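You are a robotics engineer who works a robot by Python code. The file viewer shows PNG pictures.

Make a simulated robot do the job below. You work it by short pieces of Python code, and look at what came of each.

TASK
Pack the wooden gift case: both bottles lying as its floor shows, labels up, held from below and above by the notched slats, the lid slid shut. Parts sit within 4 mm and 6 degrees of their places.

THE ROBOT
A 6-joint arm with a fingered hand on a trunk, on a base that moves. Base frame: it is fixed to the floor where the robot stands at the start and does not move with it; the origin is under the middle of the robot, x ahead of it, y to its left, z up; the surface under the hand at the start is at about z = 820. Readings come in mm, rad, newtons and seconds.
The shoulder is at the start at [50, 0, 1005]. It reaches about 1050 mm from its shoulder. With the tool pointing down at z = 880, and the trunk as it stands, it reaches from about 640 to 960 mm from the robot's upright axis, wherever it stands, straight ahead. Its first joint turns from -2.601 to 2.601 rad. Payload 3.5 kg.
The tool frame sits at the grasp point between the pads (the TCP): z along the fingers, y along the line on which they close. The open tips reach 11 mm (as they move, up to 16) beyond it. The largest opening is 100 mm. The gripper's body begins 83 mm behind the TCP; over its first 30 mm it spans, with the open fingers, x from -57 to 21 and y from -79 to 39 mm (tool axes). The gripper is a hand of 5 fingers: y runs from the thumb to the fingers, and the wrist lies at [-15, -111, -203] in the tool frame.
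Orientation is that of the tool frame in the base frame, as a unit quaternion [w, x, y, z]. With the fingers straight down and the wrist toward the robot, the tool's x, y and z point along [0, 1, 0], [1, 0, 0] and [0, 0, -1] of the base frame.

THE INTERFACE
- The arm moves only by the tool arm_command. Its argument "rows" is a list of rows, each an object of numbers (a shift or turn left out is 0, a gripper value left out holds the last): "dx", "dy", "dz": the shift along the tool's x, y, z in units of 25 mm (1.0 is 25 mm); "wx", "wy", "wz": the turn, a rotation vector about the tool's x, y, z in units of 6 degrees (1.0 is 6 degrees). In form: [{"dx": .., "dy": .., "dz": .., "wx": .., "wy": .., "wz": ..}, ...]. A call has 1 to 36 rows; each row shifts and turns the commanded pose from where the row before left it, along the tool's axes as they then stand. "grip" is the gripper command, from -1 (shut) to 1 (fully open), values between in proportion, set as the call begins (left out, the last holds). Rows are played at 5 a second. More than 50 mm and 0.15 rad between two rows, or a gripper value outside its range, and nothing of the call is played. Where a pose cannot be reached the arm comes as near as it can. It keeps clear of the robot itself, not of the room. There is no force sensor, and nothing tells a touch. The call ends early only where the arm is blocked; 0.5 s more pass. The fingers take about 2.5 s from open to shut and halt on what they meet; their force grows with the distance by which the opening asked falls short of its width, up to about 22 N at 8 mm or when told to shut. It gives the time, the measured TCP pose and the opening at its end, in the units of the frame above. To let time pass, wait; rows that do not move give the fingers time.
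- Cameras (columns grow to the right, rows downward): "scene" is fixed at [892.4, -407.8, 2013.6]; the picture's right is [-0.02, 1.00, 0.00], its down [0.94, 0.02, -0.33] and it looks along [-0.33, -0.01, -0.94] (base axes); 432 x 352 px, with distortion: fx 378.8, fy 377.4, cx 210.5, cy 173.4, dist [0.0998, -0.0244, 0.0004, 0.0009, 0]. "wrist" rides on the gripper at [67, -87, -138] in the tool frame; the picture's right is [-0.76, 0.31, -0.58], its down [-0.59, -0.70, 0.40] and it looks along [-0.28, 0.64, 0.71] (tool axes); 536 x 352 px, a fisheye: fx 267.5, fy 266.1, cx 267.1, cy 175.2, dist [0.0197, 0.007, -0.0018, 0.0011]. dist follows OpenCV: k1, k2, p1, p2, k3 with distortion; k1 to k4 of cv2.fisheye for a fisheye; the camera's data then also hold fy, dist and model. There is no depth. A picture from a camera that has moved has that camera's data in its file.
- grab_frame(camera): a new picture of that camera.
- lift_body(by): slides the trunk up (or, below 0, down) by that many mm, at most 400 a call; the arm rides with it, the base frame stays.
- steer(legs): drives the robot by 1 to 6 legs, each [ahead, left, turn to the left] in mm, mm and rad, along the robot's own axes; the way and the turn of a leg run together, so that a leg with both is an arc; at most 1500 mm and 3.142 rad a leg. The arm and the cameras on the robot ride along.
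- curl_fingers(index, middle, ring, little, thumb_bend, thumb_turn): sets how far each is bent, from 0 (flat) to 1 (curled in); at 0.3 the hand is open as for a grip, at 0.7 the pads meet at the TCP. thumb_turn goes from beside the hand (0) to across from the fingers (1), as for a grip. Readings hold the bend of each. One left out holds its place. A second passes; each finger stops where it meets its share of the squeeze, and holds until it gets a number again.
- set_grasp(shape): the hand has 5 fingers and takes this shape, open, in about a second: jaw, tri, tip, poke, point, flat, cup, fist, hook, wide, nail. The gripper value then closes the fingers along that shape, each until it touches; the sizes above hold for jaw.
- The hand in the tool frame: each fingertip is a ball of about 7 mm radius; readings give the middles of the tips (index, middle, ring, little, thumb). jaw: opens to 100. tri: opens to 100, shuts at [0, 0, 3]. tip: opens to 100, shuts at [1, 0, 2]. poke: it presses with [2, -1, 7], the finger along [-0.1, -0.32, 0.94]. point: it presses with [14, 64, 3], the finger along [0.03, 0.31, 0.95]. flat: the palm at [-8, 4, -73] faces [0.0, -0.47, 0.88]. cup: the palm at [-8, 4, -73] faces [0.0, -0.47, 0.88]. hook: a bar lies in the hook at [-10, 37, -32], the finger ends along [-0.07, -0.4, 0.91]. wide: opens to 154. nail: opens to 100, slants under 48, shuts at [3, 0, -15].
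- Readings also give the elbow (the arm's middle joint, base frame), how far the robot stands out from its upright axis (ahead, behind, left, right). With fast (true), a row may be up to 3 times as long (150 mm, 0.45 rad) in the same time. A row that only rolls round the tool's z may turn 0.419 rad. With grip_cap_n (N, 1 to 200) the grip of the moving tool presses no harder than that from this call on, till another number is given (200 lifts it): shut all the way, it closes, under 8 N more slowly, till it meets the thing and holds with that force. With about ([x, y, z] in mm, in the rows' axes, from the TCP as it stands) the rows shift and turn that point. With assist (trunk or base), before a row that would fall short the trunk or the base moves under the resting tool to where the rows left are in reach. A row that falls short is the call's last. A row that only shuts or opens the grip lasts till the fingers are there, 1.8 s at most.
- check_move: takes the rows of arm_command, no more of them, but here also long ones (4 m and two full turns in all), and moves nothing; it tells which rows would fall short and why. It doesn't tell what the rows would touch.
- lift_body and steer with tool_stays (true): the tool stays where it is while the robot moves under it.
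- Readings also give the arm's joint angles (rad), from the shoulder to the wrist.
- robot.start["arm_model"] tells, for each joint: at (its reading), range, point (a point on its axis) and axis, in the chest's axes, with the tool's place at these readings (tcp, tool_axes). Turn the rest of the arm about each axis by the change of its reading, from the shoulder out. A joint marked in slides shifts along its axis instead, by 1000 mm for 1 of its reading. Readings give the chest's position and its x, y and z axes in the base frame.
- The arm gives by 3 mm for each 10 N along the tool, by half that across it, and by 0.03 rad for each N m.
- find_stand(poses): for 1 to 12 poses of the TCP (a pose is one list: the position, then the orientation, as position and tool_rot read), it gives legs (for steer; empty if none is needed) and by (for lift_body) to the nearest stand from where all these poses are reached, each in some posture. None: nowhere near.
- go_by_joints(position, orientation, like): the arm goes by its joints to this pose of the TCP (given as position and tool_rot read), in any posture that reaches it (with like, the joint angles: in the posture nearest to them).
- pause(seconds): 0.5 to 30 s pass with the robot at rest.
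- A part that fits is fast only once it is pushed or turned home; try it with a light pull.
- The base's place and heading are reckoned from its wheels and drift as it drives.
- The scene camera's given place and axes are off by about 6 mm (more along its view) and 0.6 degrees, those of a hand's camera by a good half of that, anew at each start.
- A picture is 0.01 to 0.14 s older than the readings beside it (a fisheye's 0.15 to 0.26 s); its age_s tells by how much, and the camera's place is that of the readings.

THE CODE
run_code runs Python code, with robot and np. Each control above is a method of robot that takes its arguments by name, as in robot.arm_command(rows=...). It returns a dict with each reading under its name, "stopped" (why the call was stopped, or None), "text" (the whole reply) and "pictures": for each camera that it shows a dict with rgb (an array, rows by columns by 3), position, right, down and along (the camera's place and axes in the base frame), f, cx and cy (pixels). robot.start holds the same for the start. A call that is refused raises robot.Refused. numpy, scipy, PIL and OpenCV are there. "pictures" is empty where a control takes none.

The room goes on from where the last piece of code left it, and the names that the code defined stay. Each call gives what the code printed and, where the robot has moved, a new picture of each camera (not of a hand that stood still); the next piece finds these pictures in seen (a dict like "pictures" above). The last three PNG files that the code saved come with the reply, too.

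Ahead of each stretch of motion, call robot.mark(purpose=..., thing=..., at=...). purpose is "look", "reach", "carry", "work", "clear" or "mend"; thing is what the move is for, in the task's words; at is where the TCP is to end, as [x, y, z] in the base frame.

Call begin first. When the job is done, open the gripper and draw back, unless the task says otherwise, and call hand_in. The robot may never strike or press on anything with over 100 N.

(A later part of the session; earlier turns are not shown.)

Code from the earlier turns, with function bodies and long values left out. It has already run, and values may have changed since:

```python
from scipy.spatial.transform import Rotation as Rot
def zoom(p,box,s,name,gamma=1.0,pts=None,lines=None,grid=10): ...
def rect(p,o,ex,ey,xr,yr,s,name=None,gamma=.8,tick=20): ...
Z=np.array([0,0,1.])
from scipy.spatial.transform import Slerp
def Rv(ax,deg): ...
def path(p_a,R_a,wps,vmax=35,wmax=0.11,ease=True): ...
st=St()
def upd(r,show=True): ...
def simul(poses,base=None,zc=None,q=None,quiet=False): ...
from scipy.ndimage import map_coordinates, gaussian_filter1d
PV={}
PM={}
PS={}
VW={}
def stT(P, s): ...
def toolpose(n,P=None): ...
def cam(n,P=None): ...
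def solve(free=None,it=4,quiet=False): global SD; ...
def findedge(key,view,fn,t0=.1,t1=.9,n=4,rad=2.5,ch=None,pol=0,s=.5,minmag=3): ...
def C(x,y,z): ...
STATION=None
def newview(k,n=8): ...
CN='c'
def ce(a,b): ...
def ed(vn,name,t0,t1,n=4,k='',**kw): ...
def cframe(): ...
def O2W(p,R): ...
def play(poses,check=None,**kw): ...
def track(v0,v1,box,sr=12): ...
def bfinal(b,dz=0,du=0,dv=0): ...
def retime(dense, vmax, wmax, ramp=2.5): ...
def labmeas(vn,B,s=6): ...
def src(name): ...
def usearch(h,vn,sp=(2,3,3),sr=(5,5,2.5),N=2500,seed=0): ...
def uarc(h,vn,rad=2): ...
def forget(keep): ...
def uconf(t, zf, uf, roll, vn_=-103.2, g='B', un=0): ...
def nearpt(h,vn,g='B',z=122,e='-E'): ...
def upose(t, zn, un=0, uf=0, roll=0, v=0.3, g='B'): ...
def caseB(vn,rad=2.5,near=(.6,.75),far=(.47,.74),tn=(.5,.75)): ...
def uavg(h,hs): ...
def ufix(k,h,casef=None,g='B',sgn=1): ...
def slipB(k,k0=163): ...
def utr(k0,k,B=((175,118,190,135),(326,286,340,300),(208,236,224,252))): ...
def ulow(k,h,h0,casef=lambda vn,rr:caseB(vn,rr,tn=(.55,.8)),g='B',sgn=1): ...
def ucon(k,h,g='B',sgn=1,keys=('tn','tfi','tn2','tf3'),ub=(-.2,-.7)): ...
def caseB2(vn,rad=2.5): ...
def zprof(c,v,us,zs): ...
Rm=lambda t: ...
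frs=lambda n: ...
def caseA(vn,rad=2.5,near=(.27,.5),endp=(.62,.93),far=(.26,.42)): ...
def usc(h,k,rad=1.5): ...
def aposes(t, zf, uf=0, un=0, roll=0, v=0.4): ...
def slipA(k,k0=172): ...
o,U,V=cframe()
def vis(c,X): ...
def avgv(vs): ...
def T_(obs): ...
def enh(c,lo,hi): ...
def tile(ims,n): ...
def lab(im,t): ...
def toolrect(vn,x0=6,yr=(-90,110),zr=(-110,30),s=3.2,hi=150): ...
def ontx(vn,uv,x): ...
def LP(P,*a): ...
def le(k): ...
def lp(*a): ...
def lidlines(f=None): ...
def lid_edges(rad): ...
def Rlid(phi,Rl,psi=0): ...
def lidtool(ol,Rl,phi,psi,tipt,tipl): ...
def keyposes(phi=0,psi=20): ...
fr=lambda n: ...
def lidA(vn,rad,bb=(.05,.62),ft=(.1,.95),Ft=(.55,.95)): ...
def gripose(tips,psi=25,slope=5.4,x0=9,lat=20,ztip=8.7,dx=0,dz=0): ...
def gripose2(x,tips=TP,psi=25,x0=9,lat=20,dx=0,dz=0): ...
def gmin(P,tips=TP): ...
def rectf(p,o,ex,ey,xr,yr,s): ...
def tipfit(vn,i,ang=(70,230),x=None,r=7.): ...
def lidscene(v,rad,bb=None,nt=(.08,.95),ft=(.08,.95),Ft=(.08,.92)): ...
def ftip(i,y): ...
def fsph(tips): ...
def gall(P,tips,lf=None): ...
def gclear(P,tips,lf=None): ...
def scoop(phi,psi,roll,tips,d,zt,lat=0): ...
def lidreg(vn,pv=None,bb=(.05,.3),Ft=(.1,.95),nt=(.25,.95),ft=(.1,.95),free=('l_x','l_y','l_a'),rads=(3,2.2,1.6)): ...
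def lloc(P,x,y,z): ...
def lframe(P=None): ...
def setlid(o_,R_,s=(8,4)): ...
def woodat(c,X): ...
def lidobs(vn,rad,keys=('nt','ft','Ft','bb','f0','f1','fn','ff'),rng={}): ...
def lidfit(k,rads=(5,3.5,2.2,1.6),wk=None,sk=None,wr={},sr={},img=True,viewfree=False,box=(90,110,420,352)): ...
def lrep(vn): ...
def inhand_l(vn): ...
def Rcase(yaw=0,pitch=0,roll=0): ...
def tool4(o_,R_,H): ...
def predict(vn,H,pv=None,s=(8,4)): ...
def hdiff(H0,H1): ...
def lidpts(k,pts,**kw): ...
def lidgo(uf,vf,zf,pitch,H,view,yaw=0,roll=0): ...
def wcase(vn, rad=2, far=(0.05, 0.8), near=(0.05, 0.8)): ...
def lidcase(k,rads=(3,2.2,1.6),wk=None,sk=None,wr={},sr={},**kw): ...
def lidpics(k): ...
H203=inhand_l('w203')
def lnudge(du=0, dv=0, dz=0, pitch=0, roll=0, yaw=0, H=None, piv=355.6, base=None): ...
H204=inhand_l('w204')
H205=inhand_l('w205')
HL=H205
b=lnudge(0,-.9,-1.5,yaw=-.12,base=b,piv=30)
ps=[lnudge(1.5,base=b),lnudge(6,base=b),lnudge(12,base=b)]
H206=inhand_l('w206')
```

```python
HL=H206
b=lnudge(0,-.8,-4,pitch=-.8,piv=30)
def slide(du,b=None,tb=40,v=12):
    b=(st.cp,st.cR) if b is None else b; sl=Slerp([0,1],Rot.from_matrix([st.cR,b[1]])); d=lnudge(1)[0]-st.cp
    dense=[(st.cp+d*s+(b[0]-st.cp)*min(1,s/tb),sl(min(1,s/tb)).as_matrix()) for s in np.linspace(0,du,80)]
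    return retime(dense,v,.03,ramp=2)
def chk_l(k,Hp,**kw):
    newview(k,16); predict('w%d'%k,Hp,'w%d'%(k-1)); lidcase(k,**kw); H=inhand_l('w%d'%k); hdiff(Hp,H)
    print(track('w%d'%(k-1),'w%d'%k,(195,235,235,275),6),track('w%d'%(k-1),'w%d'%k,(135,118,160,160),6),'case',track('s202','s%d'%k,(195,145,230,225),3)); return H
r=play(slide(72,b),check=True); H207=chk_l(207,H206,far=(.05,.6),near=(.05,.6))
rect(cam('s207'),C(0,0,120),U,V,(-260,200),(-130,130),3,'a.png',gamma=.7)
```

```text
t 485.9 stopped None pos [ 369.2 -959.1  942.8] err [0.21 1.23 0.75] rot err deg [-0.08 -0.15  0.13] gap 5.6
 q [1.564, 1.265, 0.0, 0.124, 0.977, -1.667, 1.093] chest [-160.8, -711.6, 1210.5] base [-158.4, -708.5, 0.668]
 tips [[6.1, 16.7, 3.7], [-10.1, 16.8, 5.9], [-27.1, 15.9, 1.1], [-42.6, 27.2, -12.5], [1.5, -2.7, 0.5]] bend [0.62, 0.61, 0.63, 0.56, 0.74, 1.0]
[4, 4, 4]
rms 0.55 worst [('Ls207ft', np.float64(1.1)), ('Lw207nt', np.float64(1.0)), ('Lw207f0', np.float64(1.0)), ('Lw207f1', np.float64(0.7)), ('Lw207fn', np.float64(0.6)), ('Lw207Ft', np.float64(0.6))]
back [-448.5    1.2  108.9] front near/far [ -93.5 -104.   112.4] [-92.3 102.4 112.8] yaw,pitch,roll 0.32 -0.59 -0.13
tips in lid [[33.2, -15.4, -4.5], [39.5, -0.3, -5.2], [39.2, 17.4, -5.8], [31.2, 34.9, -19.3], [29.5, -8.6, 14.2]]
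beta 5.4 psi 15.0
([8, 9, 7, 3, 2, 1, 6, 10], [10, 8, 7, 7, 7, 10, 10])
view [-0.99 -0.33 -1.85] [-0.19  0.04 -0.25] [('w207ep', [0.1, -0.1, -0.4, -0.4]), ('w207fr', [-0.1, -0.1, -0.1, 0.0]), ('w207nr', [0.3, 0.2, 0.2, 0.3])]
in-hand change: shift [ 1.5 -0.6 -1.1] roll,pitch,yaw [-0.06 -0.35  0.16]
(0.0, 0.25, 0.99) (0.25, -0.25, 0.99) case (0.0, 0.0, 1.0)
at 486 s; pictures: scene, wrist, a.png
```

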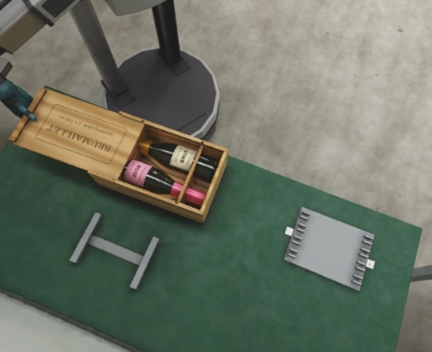

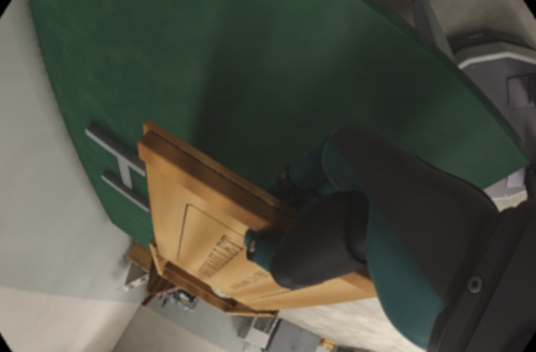

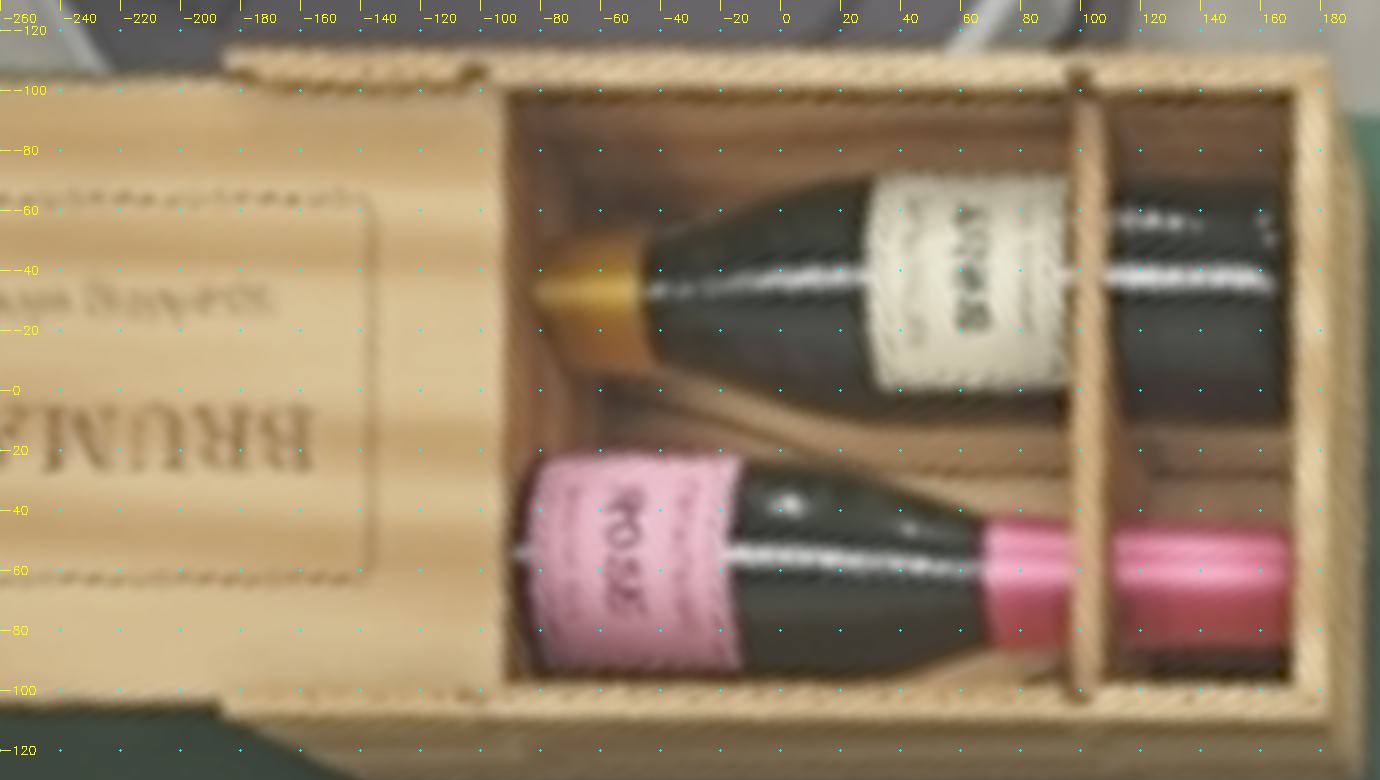

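```python
print(src('bfinal')); print(src('labmeas'))
for b in ('brut','rose'):
    try:
        for v in ('s186','s202'): print(b,v,labmeas(v,bfinal(b,-.5)))
    except Exception as e: print(b,e)
```

```text
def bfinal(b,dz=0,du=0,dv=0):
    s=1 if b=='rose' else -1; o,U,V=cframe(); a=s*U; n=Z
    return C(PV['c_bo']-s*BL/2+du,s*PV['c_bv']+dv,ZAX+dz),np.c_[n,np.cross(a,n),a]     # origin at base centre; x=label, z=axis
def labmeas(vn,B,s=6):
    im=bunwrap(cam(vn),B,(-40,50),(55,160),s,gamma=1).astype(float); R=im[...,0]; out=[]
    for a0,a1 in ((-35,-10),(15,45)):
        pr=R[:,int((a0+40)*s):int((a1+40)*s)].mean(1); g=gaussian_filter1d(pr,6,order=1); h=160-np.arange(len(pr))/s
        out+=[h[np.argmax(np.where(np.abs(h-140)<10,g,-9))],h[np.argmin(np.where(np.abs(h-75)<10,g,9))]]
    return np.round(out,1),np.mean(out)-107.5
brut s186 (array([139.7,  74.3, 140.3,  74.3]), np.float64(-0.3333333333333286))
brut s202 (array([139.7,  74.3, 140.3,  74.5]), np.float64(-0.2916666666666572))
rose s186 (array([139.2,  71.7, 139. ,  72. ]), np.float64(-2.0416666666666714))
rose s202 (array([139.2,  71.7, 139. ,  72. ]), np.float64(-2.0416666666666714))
at 486 s; pictures: none, as the robot has not moved
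```

```python
HL=H207
b=lnudge(0,-.6,1.2,piv=30)
r=play(slide(180,b,tb=120,v=18),check=True); H208=chk_l(208,H207,far=(.03,.22),near=(.03,.22),wr={'nt':(.09,.25),'ft':(.09,.25)},sr={'nt':(.06,.2),'ft':(.06,.2)})
rect(cam('s208'),C(0,0,120),U,V,(-300,200),(-130,130),2.8,'a.png',gamma=.7)
```

```text
t 488.8 stopped None pos [ 423.3 -788.9  942.1] err [-0.18 -0.12 -1.01] rot err deg [-0.27  0.08  0.15] gap 3.0
 q [1.262, 1.223, 0.0, 0.052, 1.066, -1.4, 1.208] chest [-160.6, -709.9, 1210.2] base [-158.4, -708.4, 0.668]
 tips [[6.4, 13.3, 3.0], [-11.4, 12.7, 5.8], [-27.5, 11.9, 1.3], [-42.6, 27.2, -12.5], [1.9, -3.2, 1.0]] bend [0.65, 0.64, 0.66, 0.56, 0.73, 1.0]
[4, 4, 4]
rms 0.51 worst [('Lw208fn', np.float64(1.2)), ('Ls208f0', np.float64(1.1)), ('Lw208Ft', np.float64(0.8)), ('Lw208ff', np.float64(0.5)), ('w208nr', np.float64(0.5)), ('w208ep', np.float64(0.4))]
back [-278.1    0.8  112.3] front near/far [  77.2 -103.7  110.6] [ 77.9 102.8 110. ] yaw,pitch,roll 0.2 0.33 0.17
tips in lid [[45.6, -14.8, -4.5], [52.8, 1.7, -4.5], [52.5, 18.5, -5.2], [44.7, 35.2, -22.9], [43.1, -8.6, 11.4]]
beta 6.2 psi 14.9
([6, 10, 7, 0, 1, 0, 6, 10], [10, 10, 0, 3, 0, 9, 10])
view [-0.22  3.92 -2.04] [-0.18 -0.11 -0.18] [('w208ep', [0.1, -0.1, -0.3, -0.2]), ('w208fr', [0.1, -0.0, -0.0, 0.1]), ('w208nr', [0.1, 0.2, 0.4, 0.2])]
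in-hand change: shift [-13.3  -0.3   4. ] roll,pitch,yaw [ 0.26  0.75 -0.17]
(0.25, -1.0, 0.8) (2.5, -5.25, 0.36) case (0.0, 0.0, 1.0)
at 489 s; pictures: scene, wrist, a.png
```

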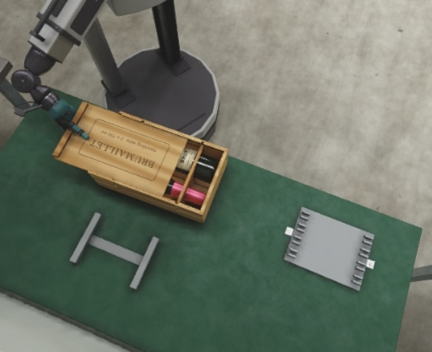

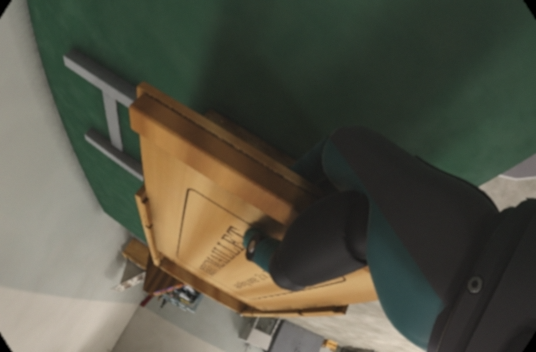

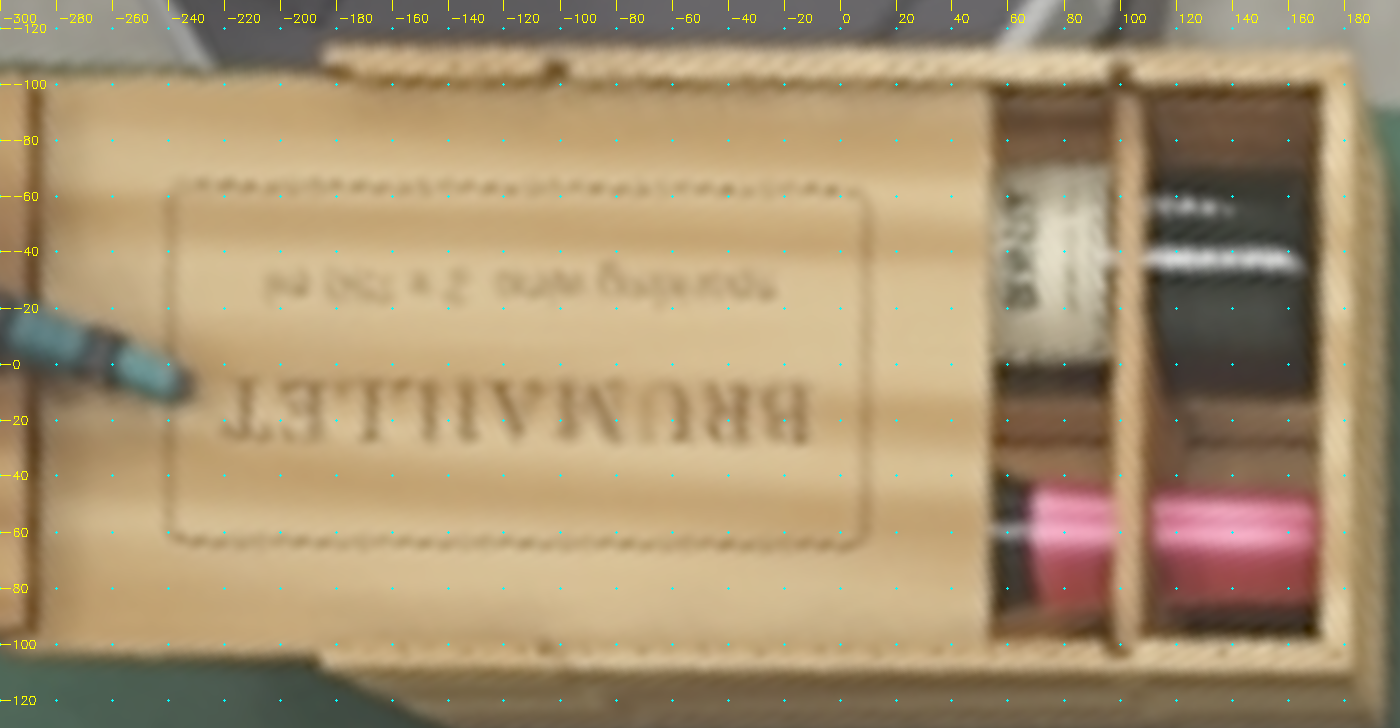

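```python
forget(['none']); setlid(C(-302,0,111.3),Rcase(0,0,0),s=(3,.4))
for a in 'xyz': PV['w208t'+a]=PM['w208t'+a]; PV['w208w'+a]=0
lidcase(208,far=(.03,.3),near=(.03,.3),wr={'nt':(.09,.3),'ft':(.09,.3)},sr={'nt':(.06,.28),'ft':(.06,.28)}); H208=inhand_l('w208')
zoom(enh(cam('w208'),0,190),(100,60,420,352),3.6,'a.png',.8,lines=lidlines(),grid=50)
p,R=toolpose('w208'); TO=np.array([ftip(0,21.5),ftip(1,21.5),ftip(2,22),ftip(3,35),[0,-23,3.3]])
for du in (0,-30,-60,-80,-95): gclear((p+U*du,R),TO)
```

```text
[4, 4, 4]
rms 0.41 worst [('Lw208f1', np.float64(1.5)), ('Lw208ft', np.float64(0.7)), ('Lw208fn', np.float64(0.7)), ('w208nr', np.float64(0.6)), ('Lw208nt', np.float64(0.5)), ('Lw208Ft', np.float64(0.5))]
back [-302.9    0.8  112.3] front near/far [  52.6 -103.   112.7] [ 52.9 103.5 112.8] yaw,pitch,roll 0.09 -0.07 -0.05
tips in lid [[66.7, -15.4, -4.7], [73.9, 1.1, -4.7], [73.6, 17.8, -5.2], [65.6, 34.6, -22.8], [64.4, -9.3, 11.2]]
beta 5.7 psi 14.7
([4, 10, 7, 0, 2, 1, 8, 10], [10, 10, 7, 4, 7, 10, 10])
view [-0.64  0.27 -1.79] [-0.17 -0.02 -0.13] [('w208ep', [0.0, -0.2, -0.3, -0.2]), ('w208fr', [-0.1, -0.2, -0.0, 0.1]), ('w208nr', [0.3, 0.4, 0.3, 0.1])]
tips lid xyz [[69.1, -16.1, -12.7], [74.6, 0.1, -13.4], [74.1, 17.7, -15.3], [66.5, 34.4, -30.5], [65.1, -6.5, 31.0]]
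 lid [ 5.7  6.4  8.3 14.1] thumb [17.5 27.5] table [70.9 65.1 69.1 72.2] [92.8 92.  90.1 75.4]
tips lid xyz [[39.1, -16.1, -12.6], [44.6, -0.0, -13.4], [44.1, 17.6, -15.3], [36.5, 34.3, -30.5], [35.1, -6.6, 31.1]]
 lid [ 5.6  6.4  8.3 22. ] thumb [15.4 17.8] table [70.9 65.1 69.1 72.2] [92.8 92.  90.1 75.4]
tips lid xyz [[9.1, -16.2, -12.6], [14.6, -0.1, -13.3], [14.1, 17.5, -15.3], [6.5, 34.2, -30.4], [5.1, -6.6, 31.1]]
 lid [ 5.6  6.3  8.3 23.6] thumb [ 7.7 22.9] table [70.9 65.1 69.1 72.2] [92.8 92.  90.1 75.4]
tips lid xyz [[-10.9, -16.3, -12.6], [-5.4, -0.2, -13.3], [-5.9, 17.4, -15.3], [-13.5, 34.2, -30.4], [-14.9, -6.7, 31.1]]
 lid [ 9.6  7.4  9.3 26.8] thumb [13.6 36.9] table [70.9 65.1 69.1 72.2] [92.8 92.  90.1 75.4]
tips lid xyz [[-25.9, -16.3, -12.6], [-20.4, -0.2, -13.3], [-20.9, 17.4, -15.2], [-28.5, 34.1, -30.4], [-29.9, -6.7, 31.1]]
 lid [21.8 17.4 18.8 35.1] thumb [25.8 49.7] table [70.9 65.1 69.1 72.2] [92.8 92.  90.1 75.4]
at 489 s; pictures: a.png
```

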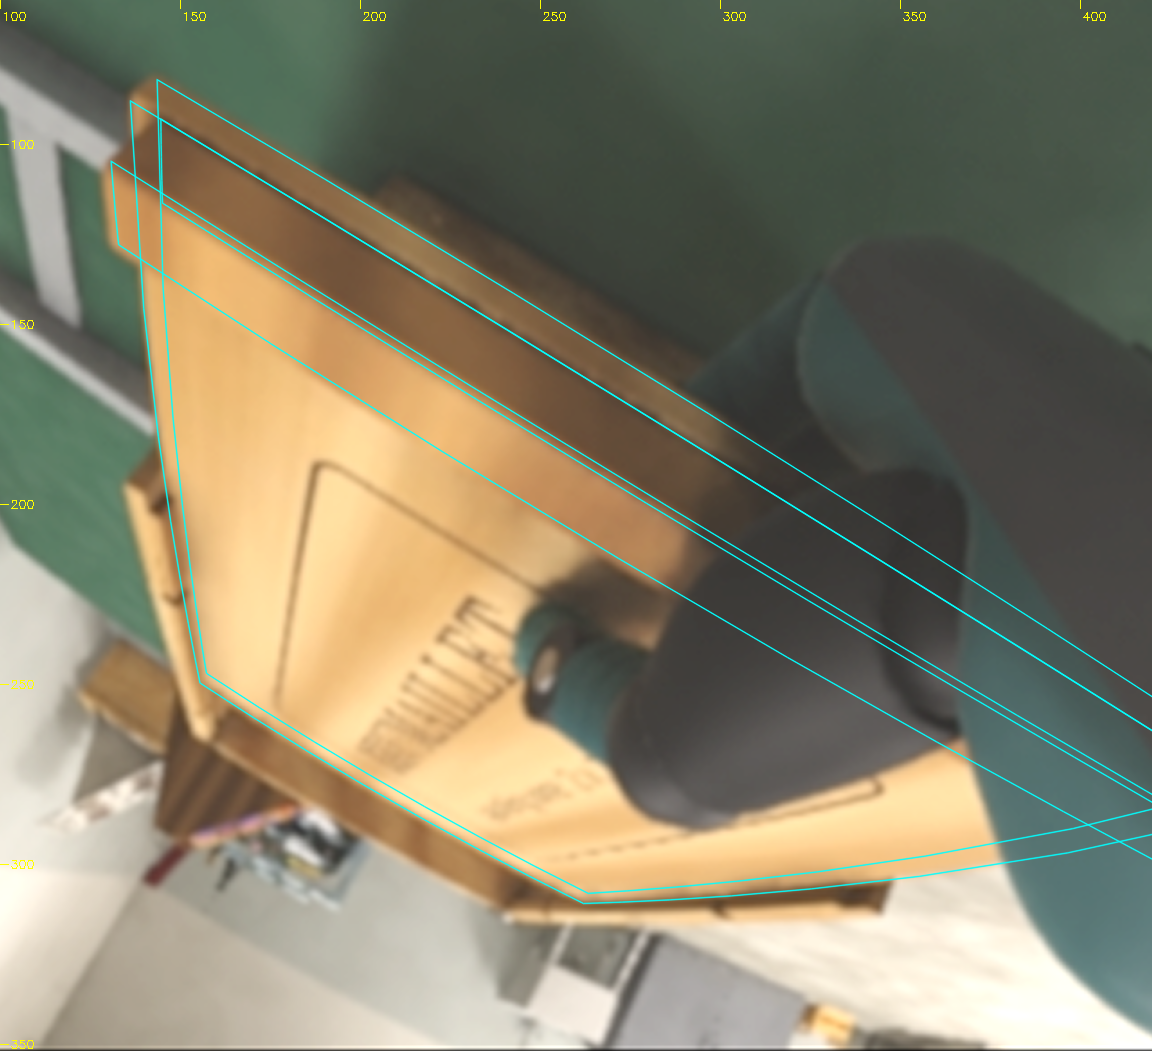

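```python
HL=H208
robot.mark(purpose='reach',thing='lid',at=[float(x) for x in lnudge(-88,9,21)[0]])
r=robot.curl_fingers(index=.58,middle=.58,ring=.58,little=.52,thumb_bend=.58,thumb_turn=1); upd(r)
tips=np.array(r['fingertips'],float)
dense=[(st.cp,st.cR)]+path(st.cp,st.cR,[lnudge(-45,0,0),lnudge(-82,1,0),lnudge(-92,5,9),lnudge(-90,9,20.5)],vmax=2,ease=False)
rows=retime(dense,18,.05,ramp=2)
off=toolpose('w208')[0]-O2W(*VW['w208']['cmd'])[0]
cl=[gall((O2W(*P)[0]+off,toolpose('w208')[1]),tips)[1].min().round(1) for P in dense[::5]+dense[-1:]]; print(cl)
if min(cl)>3:
    r=play(rows,check=True); newview(209,16); forget(['none']); setlid(*lframe(),s=(3,.4))
    lidcase(209,far=(.03,.3),near=(.03,.3),wr={'nt':(.09,.3),'ft':(.09,.3)},sr={'nt':(.06,.28),'ft':(.06,.28)})
    zoom(enh(cam('w209'),0,190),(130,130,420,352),4,'a.png',.8,lines=lidlines(),grid=50)
```

```text
t 490.1 stopped None pos [ 423.  -788.8  942.6] err [-0.48 -0.02 -0.51] rot err deg [-0.    0.09  0.07] gap 34.0
 q [1.262, 1.222, 0.0, 0.052, 1.07, -1.403, 1.208] chest [-160.8, -709.9, 1210.2] base [-158.4, -708.5, 0.668]
 tips [[6.3, 24.2, 3.3], [-10.5, 24.3, 4.0], [-28.5, 24.7, 0.1], [-41.5, 29.4, -11.7], [0.4, -24.7, 3.0]] bend [0.57, 0.57, 0.57, 0.54, 0.56, 1.0]
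[np.float64(8.5), np.float64(8.5), np.float64(8.5), np.float64(8.4), np.float64(8.4), np.float64(8.4), np.float64(8.4), np.float64(8.5), np.float64(10.5), np.float64(13.2), np.float64(12.3), np.float64(9.1), np.float64(9.1)]
t 492.4 stopped None pos [ 404.2 -876.7  961.9] err [-0.32  0.52 -1.77] rot err deg [ 0.02  0.17 -0.01] gap 33.9
 q [1.414, 1.278, 0.0, 0.084, 1.023, -1.555, 1.185] chest [-160.8, -710.0, 1210.2] base [-158.4, -708.5, 0.668]
 tips [[6.3, 24.2, 3.3], [-10.5, 24.3, 4.0], [-28.5, 24.7, 0.1], [-42.1, 31.1, -12.2], [0.8, -24.4, 2.4]] bend [0.57, 0.57, 0.57, 0.52, 0.56, 1.0]
[2, 4, 0]
rms 0.34 worst [('Lw209bb', np.float64(0.9)), ('Lw209f0', np.float64(0.8)), ('Lw209ft', np.float64(0.5)), ('Lw209Ft', np.float64(0.4)), ('Ls209nt', np.float64(0.3)), ('Ls209fn', np.float64(0.2))]
back [-302.     0.8  112. ] front near/far [  53.4 -103.3  112.9] [ 53.8 103.2 113.5] yaw,pitch,roll 0.13 -0.19 -0.17
tips in lid [[-22.6, -25.0, 4.4], [-17.7, -9.0, 3.6], [-16.8, 9.4, 2.0], [-24.6, 25.1, -6.4], [-26.8, -16.0, 52.3]]
beta 5.7 psi 14.7
([0, 9, 7, 3, 5, 0, 0, 10], [10, 10, 7, 7, 7, 10, 10])
view [-0.64 -0.77 -1.64] [-0.2   0.14  0.02] [('w209ep', [-0.0, 0.0]), ('w209fr', [-0.0, -0.1, -0.1, -0.1])]
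at 492 s; pictures: scene, wrist, a.png
```

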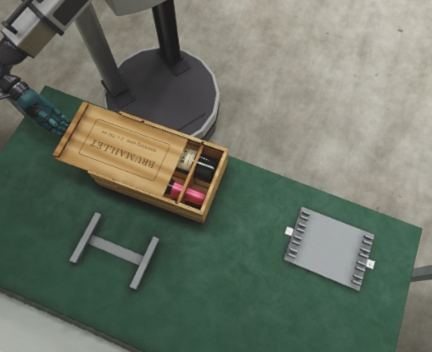

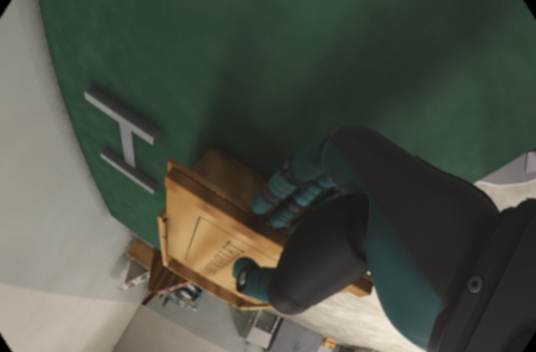

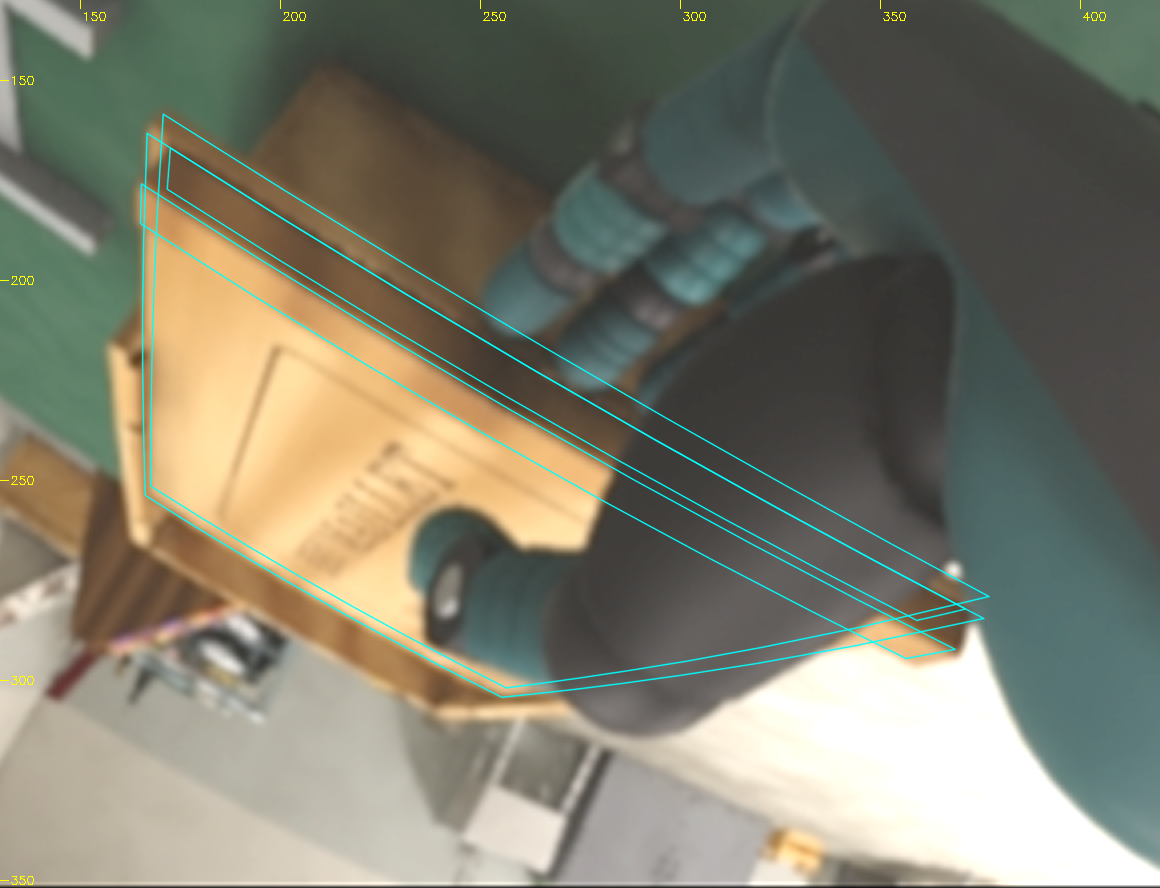

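```python
robot.mark(purpose='work',thing='lid',at=[float(x) for x in lnudge(130,0,5)[0]])
r=play(slide(70,lnudge(0,0,5),tb=9,v=10),check=True); newview(210,16); forget(['none']); setlid(C(-242,.5,112),Rcase(0,0,0),s=(4,.4))
def lidu(k):
    # front edge and frame lines along the case in the scene picture
    c=cam('s%d'%k); im=rectf(c,C(0,0,117.3),U,V,(-330,200),(-50,50),4).mean(2); pr=np.r_[im[:50],im[-90:]].mean(0); us=-330+np.arange(len(pr))/4
    d2=gaussian_filter1d(pr,8,order=2); best=max(((np.interp(u+PV['l_f0'],us,d2)+np.interp(u+PV['l_f1'],us,d2),u) for u in np.arange(-320,-170,.1))); return best[1]
print('back edge by frame lines',lidu(209),lidu(210),'case',track('s202','s210',(208,150,230,225),3))
rect(cam('s210'),C(0,0,120),U,V,(-300,200),(-130,130),2.8,'a.png',gamma=.7)
```

```text
t 494.9 stopped None pos [ 426.7 -810.1  968.3] err [ 0.77  0.47 -0.32] rot err deg [-0.01  0.08  0.22] gap 33.9
 q [1.29, 1.276, 0.0, 0.058, 1.054, -1.454, 1.243] chest [-160.8, -709.9, 1210.2] base [-158.4, -708.4, 0.668]
 tips [[6.3, 24.2, 3.3], [-10.5, 24.3, 4.0], [-28.4, 22.9, 0.9], [-42.1, 31.1, -12.2], [0.8, -24.4, 2.4]] bend [0.57, 0.57, 0.57, 0.52, 0.56, 1.0]
back edge by frame lines -302.299999999996 -283.79999999999177 case (0.5, 0.0, 0.99)
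at 495 s; pictures: scene, wrist, a.png
```

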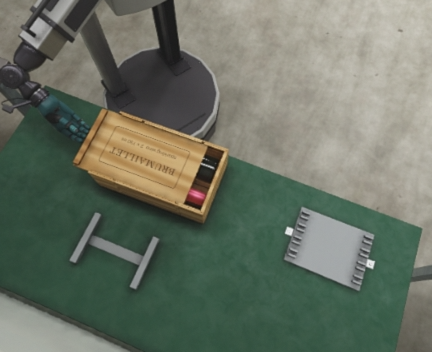

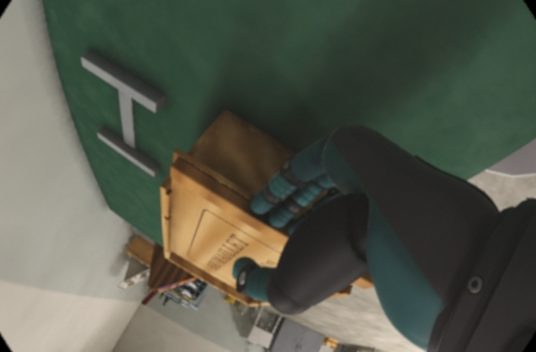

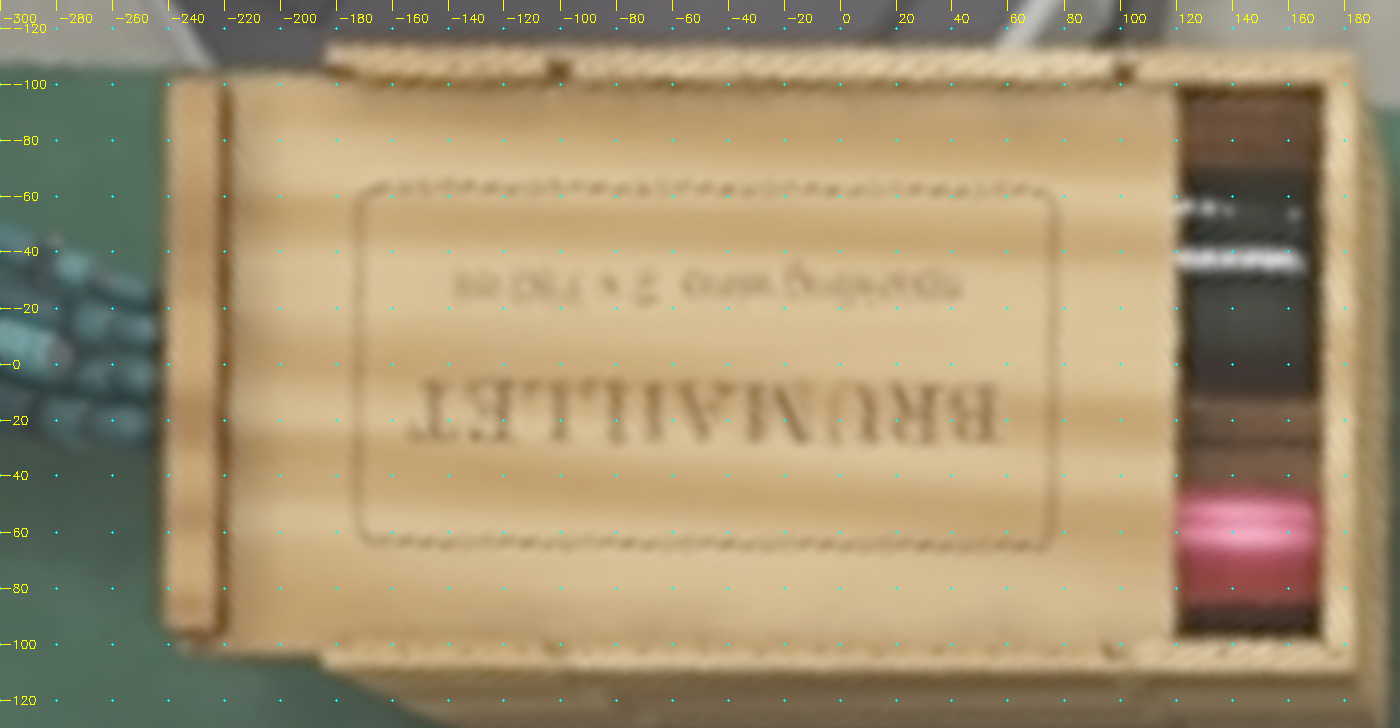

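```python
def recase(k,near=(.05,.95)):
    forget(['none']); c0=np.array([PV[CN+'_'+a] for a in 'xya']); sn='s%d'%k
    for rad in (2,1.6):
        ed(sn,'far',.03,.97,6,rad=rad); findedge(sn+'farb',sn,ce(('L','W',0),('-L','W',0)),.03,.97,6,rad=rad,ch=(1,-.5,0),s=.8)
        ed(sn,'endp',.05,.95,rad=1.2); findedge(sn+'endb',sn,ce(('L','W',0),('L','-W',0)),.05,.8,5,rad=rad,ch=(1,-.5,0),s=.6); ed(sn,'endpi',.1,.9,rad=rad); ed(sn,'near',*near,4,ch=(1,0,-1),rad=rad)
        solve(lambda n:n.startswith(CN+'_'),it=2,quiet=rad>1.7)
    d=np.array([PV[CN+'_'+a] for a in 'xya'])-c0; print('case shift u,v',(d[:2]@U[:2]).round(2),(d[:2]@V[:2]).round(2),'yaw',d[2].round(2)); forget(['none'])
recase(209); recase(210); o,U,V=cframe()
setlid(C(-236,.5,112),Rcase(0,0,0),s=(4,.3)); PS['l_z']=.5
lidcase(210,far=(.02,.1),near=(.02,.1),wr={'nt':(.05,.12),'ft':(.05,.12)},sr={'nt':(.05,.13),'ft':(.05,.13)})
zoom(enh(cam('w210'),0,190),(130,130,420,352),4,'a.png',.8,lines=lidlines(),grid=50)
print(track('s209','s210',(208,150,230,225),3),track('s209','s210',(192,160,222,175),3),track('s209','s210',(188,190,205,204),3))
```

```text
rms 0.29 worst [('s209near', np.float64(0.6)), ('s209far', np.float64(0.4)), ('s209endb', np.float64(0.2)), ('s209endpi', np.float64(0.1)), ('s209farb', np.float64(0.1)), ('s209endp', np.float64(0.1))]
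case shift u,v 0.08 -0.25 yaw 0.01
rms 0.26 worst [('s210near', np.float64(0.5)), ('s210far', np.float64(0.3)), ('s210endb', np.float64(0.2)), ('s210endpi', np.float64(0.2)), ('s210endp', np.float64(0.1)), ('s210farb', np.float64(0.1))]
case shift u,v 0.85 0.04 yaw -0.01
[4, 4, 4]
rms 0.52 worst [('Lw210nt', np.float64(1.9)), ('Ls210Ft', np.float64(1.0)), ('Lw210ff', np.float64(0.6)), ('Ls210nt', np.float64(0.5)), ('Lw210ft', np.float64(0.5)), ('Lw210f0', np.float64(0.4))]
back [-237.1    0.5  112. ] front near/far [ 118.4 -103.2  110.4] [118.7 103.3 111. ] yaw,pitch,roll 0.07 0.21 -0.15
tips in lid [[-15.8, -24.2, 10.7], [-10.8, -8.1, 10.0], [-9.3, 10.0, 10.2], [-17.5, 25.9, -0.1], [-20.3, -15.1, 58.6]]
beta 6.2 psi 14.9
([2, 10, 5, 3, 5, 0, 0, 10], [10, 10, 7, 7, 7, 10, 10])
view [-1.92  2.3  -2.28] [-0.19  0.14 -0.36] [('w210ep', [-0.1, -0.1, 0.3, 0.2]), ('w210fr', [0.1, 0.1, 0.1, 0.0]), ('w210nr', [0.2, 0.1, 0.1, 0.1])]
(0.25, 0.25, 1.0) (0.75, 0.25, 0.77) (0.5, 0.25, 0.98)
at 495 s; pictures: a.png
```

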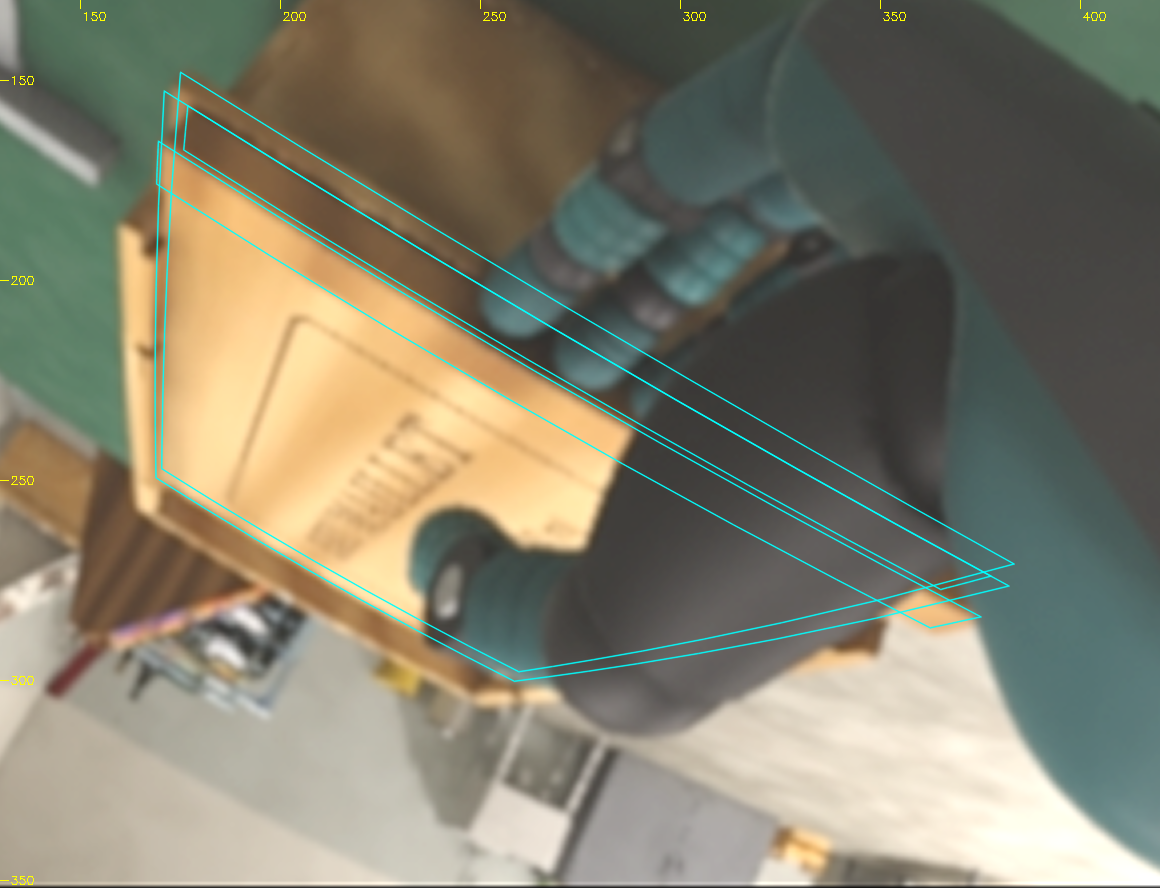

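```python
b=lnudge(0,0,-1.5)
ps=[lnudge(s,base=b) for s in (4,13,24,35,44,50,54,56.5,58)]
r=play(ps,check=True); newview(211,24); recase(211); o,U,V=cframe()
setlid(C(-183.5,.5,112),Rcase(0,0,0),s=(4,.2)); PS['l_z']=.3
lidfit(211,rads=(3,2,1.6),wk=('bb','f0','ff','fn'),sk=('f0','f1','fn','ff'),viewfree=True,img=False)
rect(cam('s211'),C(0,0,120),U,V,(-240,210),(-130,130),3,'a.png',gamma=.7)
zoom(enh(cam('w211'),0,190),(130,110,420,352),4,'b.png',.8,grid=50)
```

```text
t 497.1 stopped None pos [ 444.2 -755.9  966.6] err [ 0.52 -0.54 -0.48] rot err deg [-0.08  0.11  0.04] gap 33.5
 q [1.183, 1.264, 0.0, 0.044, 1.08, -1.356, 1.281] chest [-160.7, -710.0, 1210.2] base [-158.4, -708.5, 0.668]
 tips [[6.3, 24.2, 3.3], [-10.7, 23.4, 3.8], [-27.0, 19.7, 1.0], [-43.4, 31.5, -11.6], [0.8, -24.4, 2.4]] bend [0.57, 0.57, 0.6, 0.52, 0.56, 1.0]
rms 0.34 worst [('s211near', np.float64(0.5)), ('s211endpi', np.float64(0.5)), ('s211far', np.float64(0.4)), ('s211endb', np.float64(0.3)), ('s211endp', np.float64(0.1)), ('s211farb', np.float64(0.1))]
case shift u,v 1.29 0.09 yaw -0.02
rms 0.24 worst [('Lw211bb', np.float64(0.5)), ('Ls211f1', np.float64(0.4)), ('Lw211f0', np.float64(0.3)), ('Ls211f0', np.float64(0.2)), ('Ls211fn', np.float64(0.1)), ('Lw211ff', np.float64(0.1))]
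rms 0.25 worst [('Lw211bb', np.float64(0.5)), ('Ls211f1', np.float64(0.3)), ('Lw211f0', np.float64(0.3)), ('Ls211f0', np.float64(0.3)), ('Ls211ff', np.float64(0.2)), ('Ls211fn', np.float64(0.1))]
back [-182.     0.7  112.1] front near/far [ 173.6 -102.7  111.7] [173.7 103.7 112.1] yaw,pitch,roll 0.04 0.03 -0.1
tips in lid [[-17.3, -25.2, 10.3], [-12.7, -8.9, 10.4], [-11.7, 7.9, 12.9], [-18.4, 25.9, -1.0], [-21.9, -16.1, 58.1]]
beta 6.2 psi 14.5
([3, 5, 10, 0], [7, 7, 10, 10])
at 497 s; pictures: scene, wrist, a.png, b.png
```

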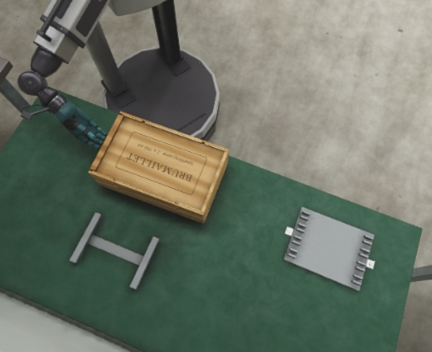

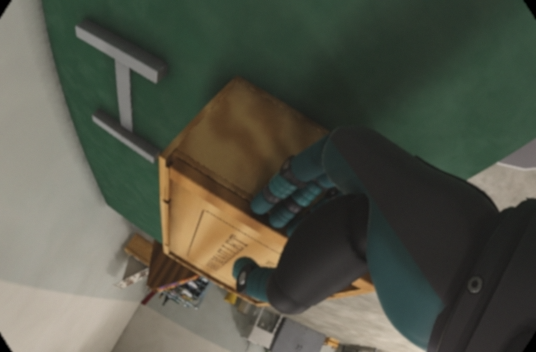

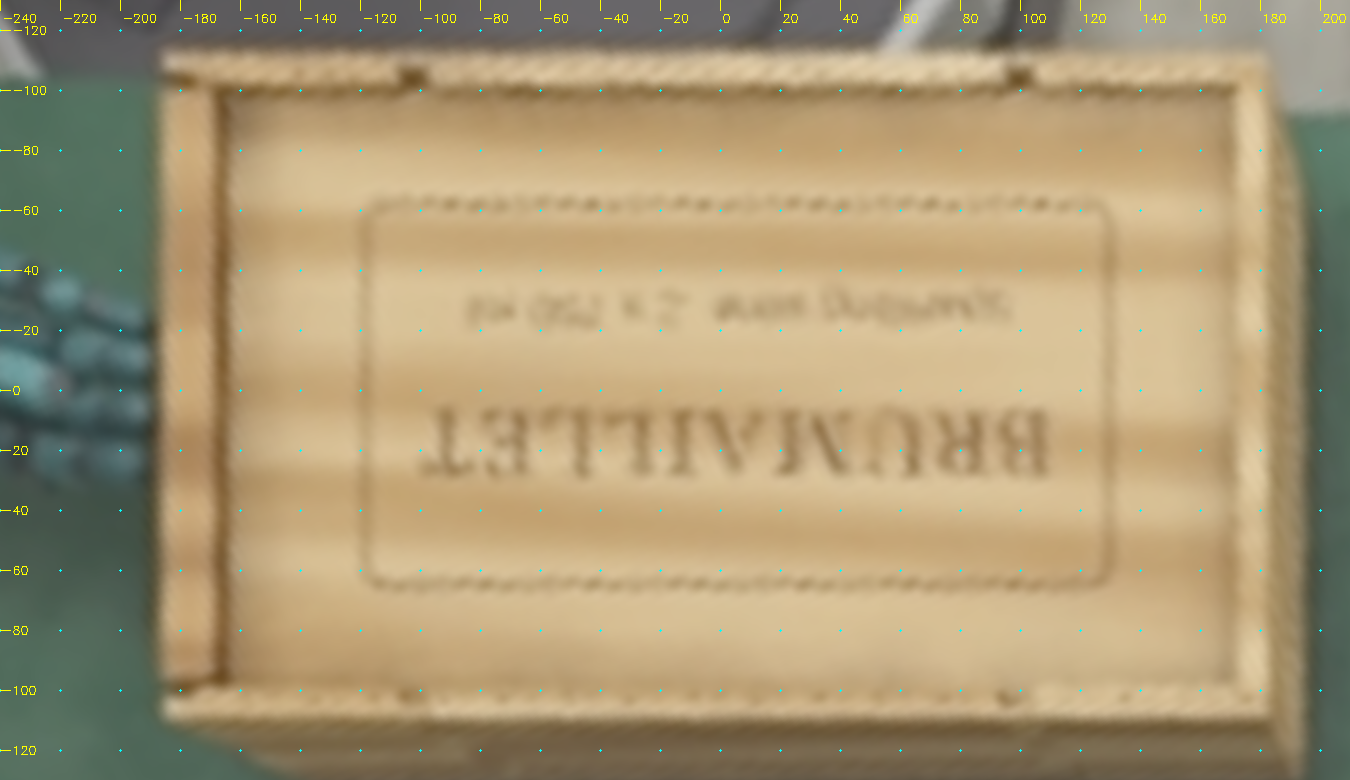

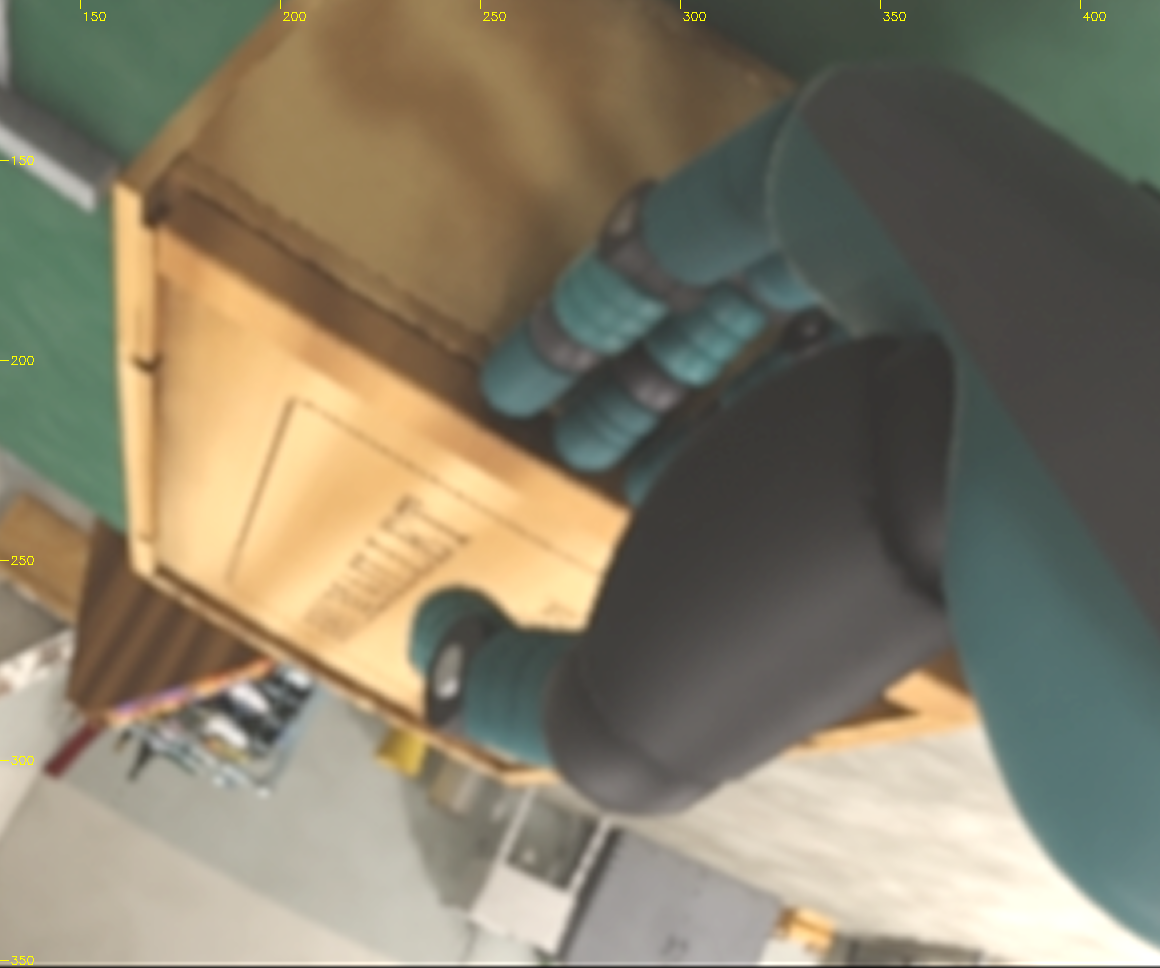

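```python
Pend=lnudge(-110,0,110)
robot.mark(purpose='clear',thing='lid',at=[float(x) for x in Pend[0]])
dense=[(st.cp,st.cR)]+path(st.cp,st.cR,[lnudge(-35,0,4),lnudge(-80,0,45),Pend],vmax=2,ease=False)
rows=retime(dense,24,.05,ramp=2.5); simul(rows)
r=play(rows,check=True,grip=0.3); newview(212,24); recase(212); o,U,V=cframe()
setlid(C(-183,.5,112),Rcase(0,0,0),s=(4,.2)); PS['l_z']=.3
lidfit(212,rads=(3,2,1.6),wk=('bb','f0','ff','fn'),sk=('f0','f1','fn','ff'),viewfree=True,img=False)
rect(cam('s212'),C(0,0,120),U,V,(-240,210),(-130,130),3,'a.png',gamma=.7)
zoom(enh(cam('w212'),0,190),(130,90,420,352),4,'b.png',.8,grid=50)
print('case now',[round(PV[CN+'_'+k],1) for k in 'xya'],'first fit',[round(PV['c_'+k],1) for k in 'xya'])
for nm,bx in (('rack',(285,205,378,292)),('rest',(68,210,162,292))): print(nm,track('s202','s212',bx,3))
```

```text
n 10 min margins [1.17 0.6  9.   0.17 1.78 0.37 1.63] min|q6| 1.37 end q [ 1.4   1.48  0.    0.05  1.04 -1.64  1.37] max step [0.04 0.04 0.   0.   0.01 0.04 0.03]
t 499.5 stopped None pos [ 410.  -859.9 1075.4] err [ 0.01  0.17 -1.76] rot err deg [0.01 0.16 0.15] gap 100.8
 q [1.384, 1.482, 0.0, 0.054, 1.033, -1.635, 1.375] chest [-160.8, -710.0, 1210.2] base [-158.4, -708.5, 0.668]
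 tips [[6.0, 54.7, 0.0], [-10.9, 57.1, 4.3], [-26.9, 56.8, 0.3], [-43.9, 54.3, -20.7], [0.5, -58.1, 2.9]] bend [0.31, 0.3, 0.3, 0.3, 0.28, 0.98]
rms 0.35 worst [('s212endpi', np.float64(0.5)), ('s212near', np.float64(0.5)), ('s212far', np.float64(0.4)), ('s212endb', np.float64(0.3)), ('s212endp', np.float64(0.2)), ('s212farb', np.float64(0.1))]
case shift u,v -0.02 -0.05 yaw -0.0
rms 0.27 worst [('Lw212fn', np.float64(0.5)), ('Ls212f0', np.float64(0.4)), ('Lw212ff', np.float64(0.3)), ('Lw212f0', np.float64(0.3)), ('Lw212bb', np.float64(0.3)), ('Ls212f1', np.float64(0.2))]
rms 0.27 worst [('Lw212fn', np.float64(0.4)), ('Ls212f0', np.float64(0.3)), ('Lw212f0', np.float64(0.3)), ('Lw212ff', np.float64(0.3)), ('Lw212bb', np.float64(0.3)), ('Ls212f1', np.float64(0.2))]
back [-182.    1.  112.] front near/far [ 173.5 -102.8  112.8] [173.9 103.6 112.8] yaw,pitch,roll 0.1 -0.12 -0.0
tips in lid [[-126.5, -26.3, 89.7], [-117.9, -11.2, 87.0], [-117.7, 5.3, 86.1], [-133.9, 27.1, 85.3], [-133.6, -13.2, 201.7]]
beta 5.9 psi 14.6
([5, 7, 10, 8], [7, 7, 10, 10])
case now [np.float64(481.4), np.float64(-577.2), np.float64(-19.5)] first fit [np.float64(486.6), np.float64(-580.5), np.float64(-20.8)]
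rack (0.0, 0.0, 1.0)
rest (0.0, 0.0, 1.0)
at 499 s; pictures: scene, wrist, a.png, b.png
```

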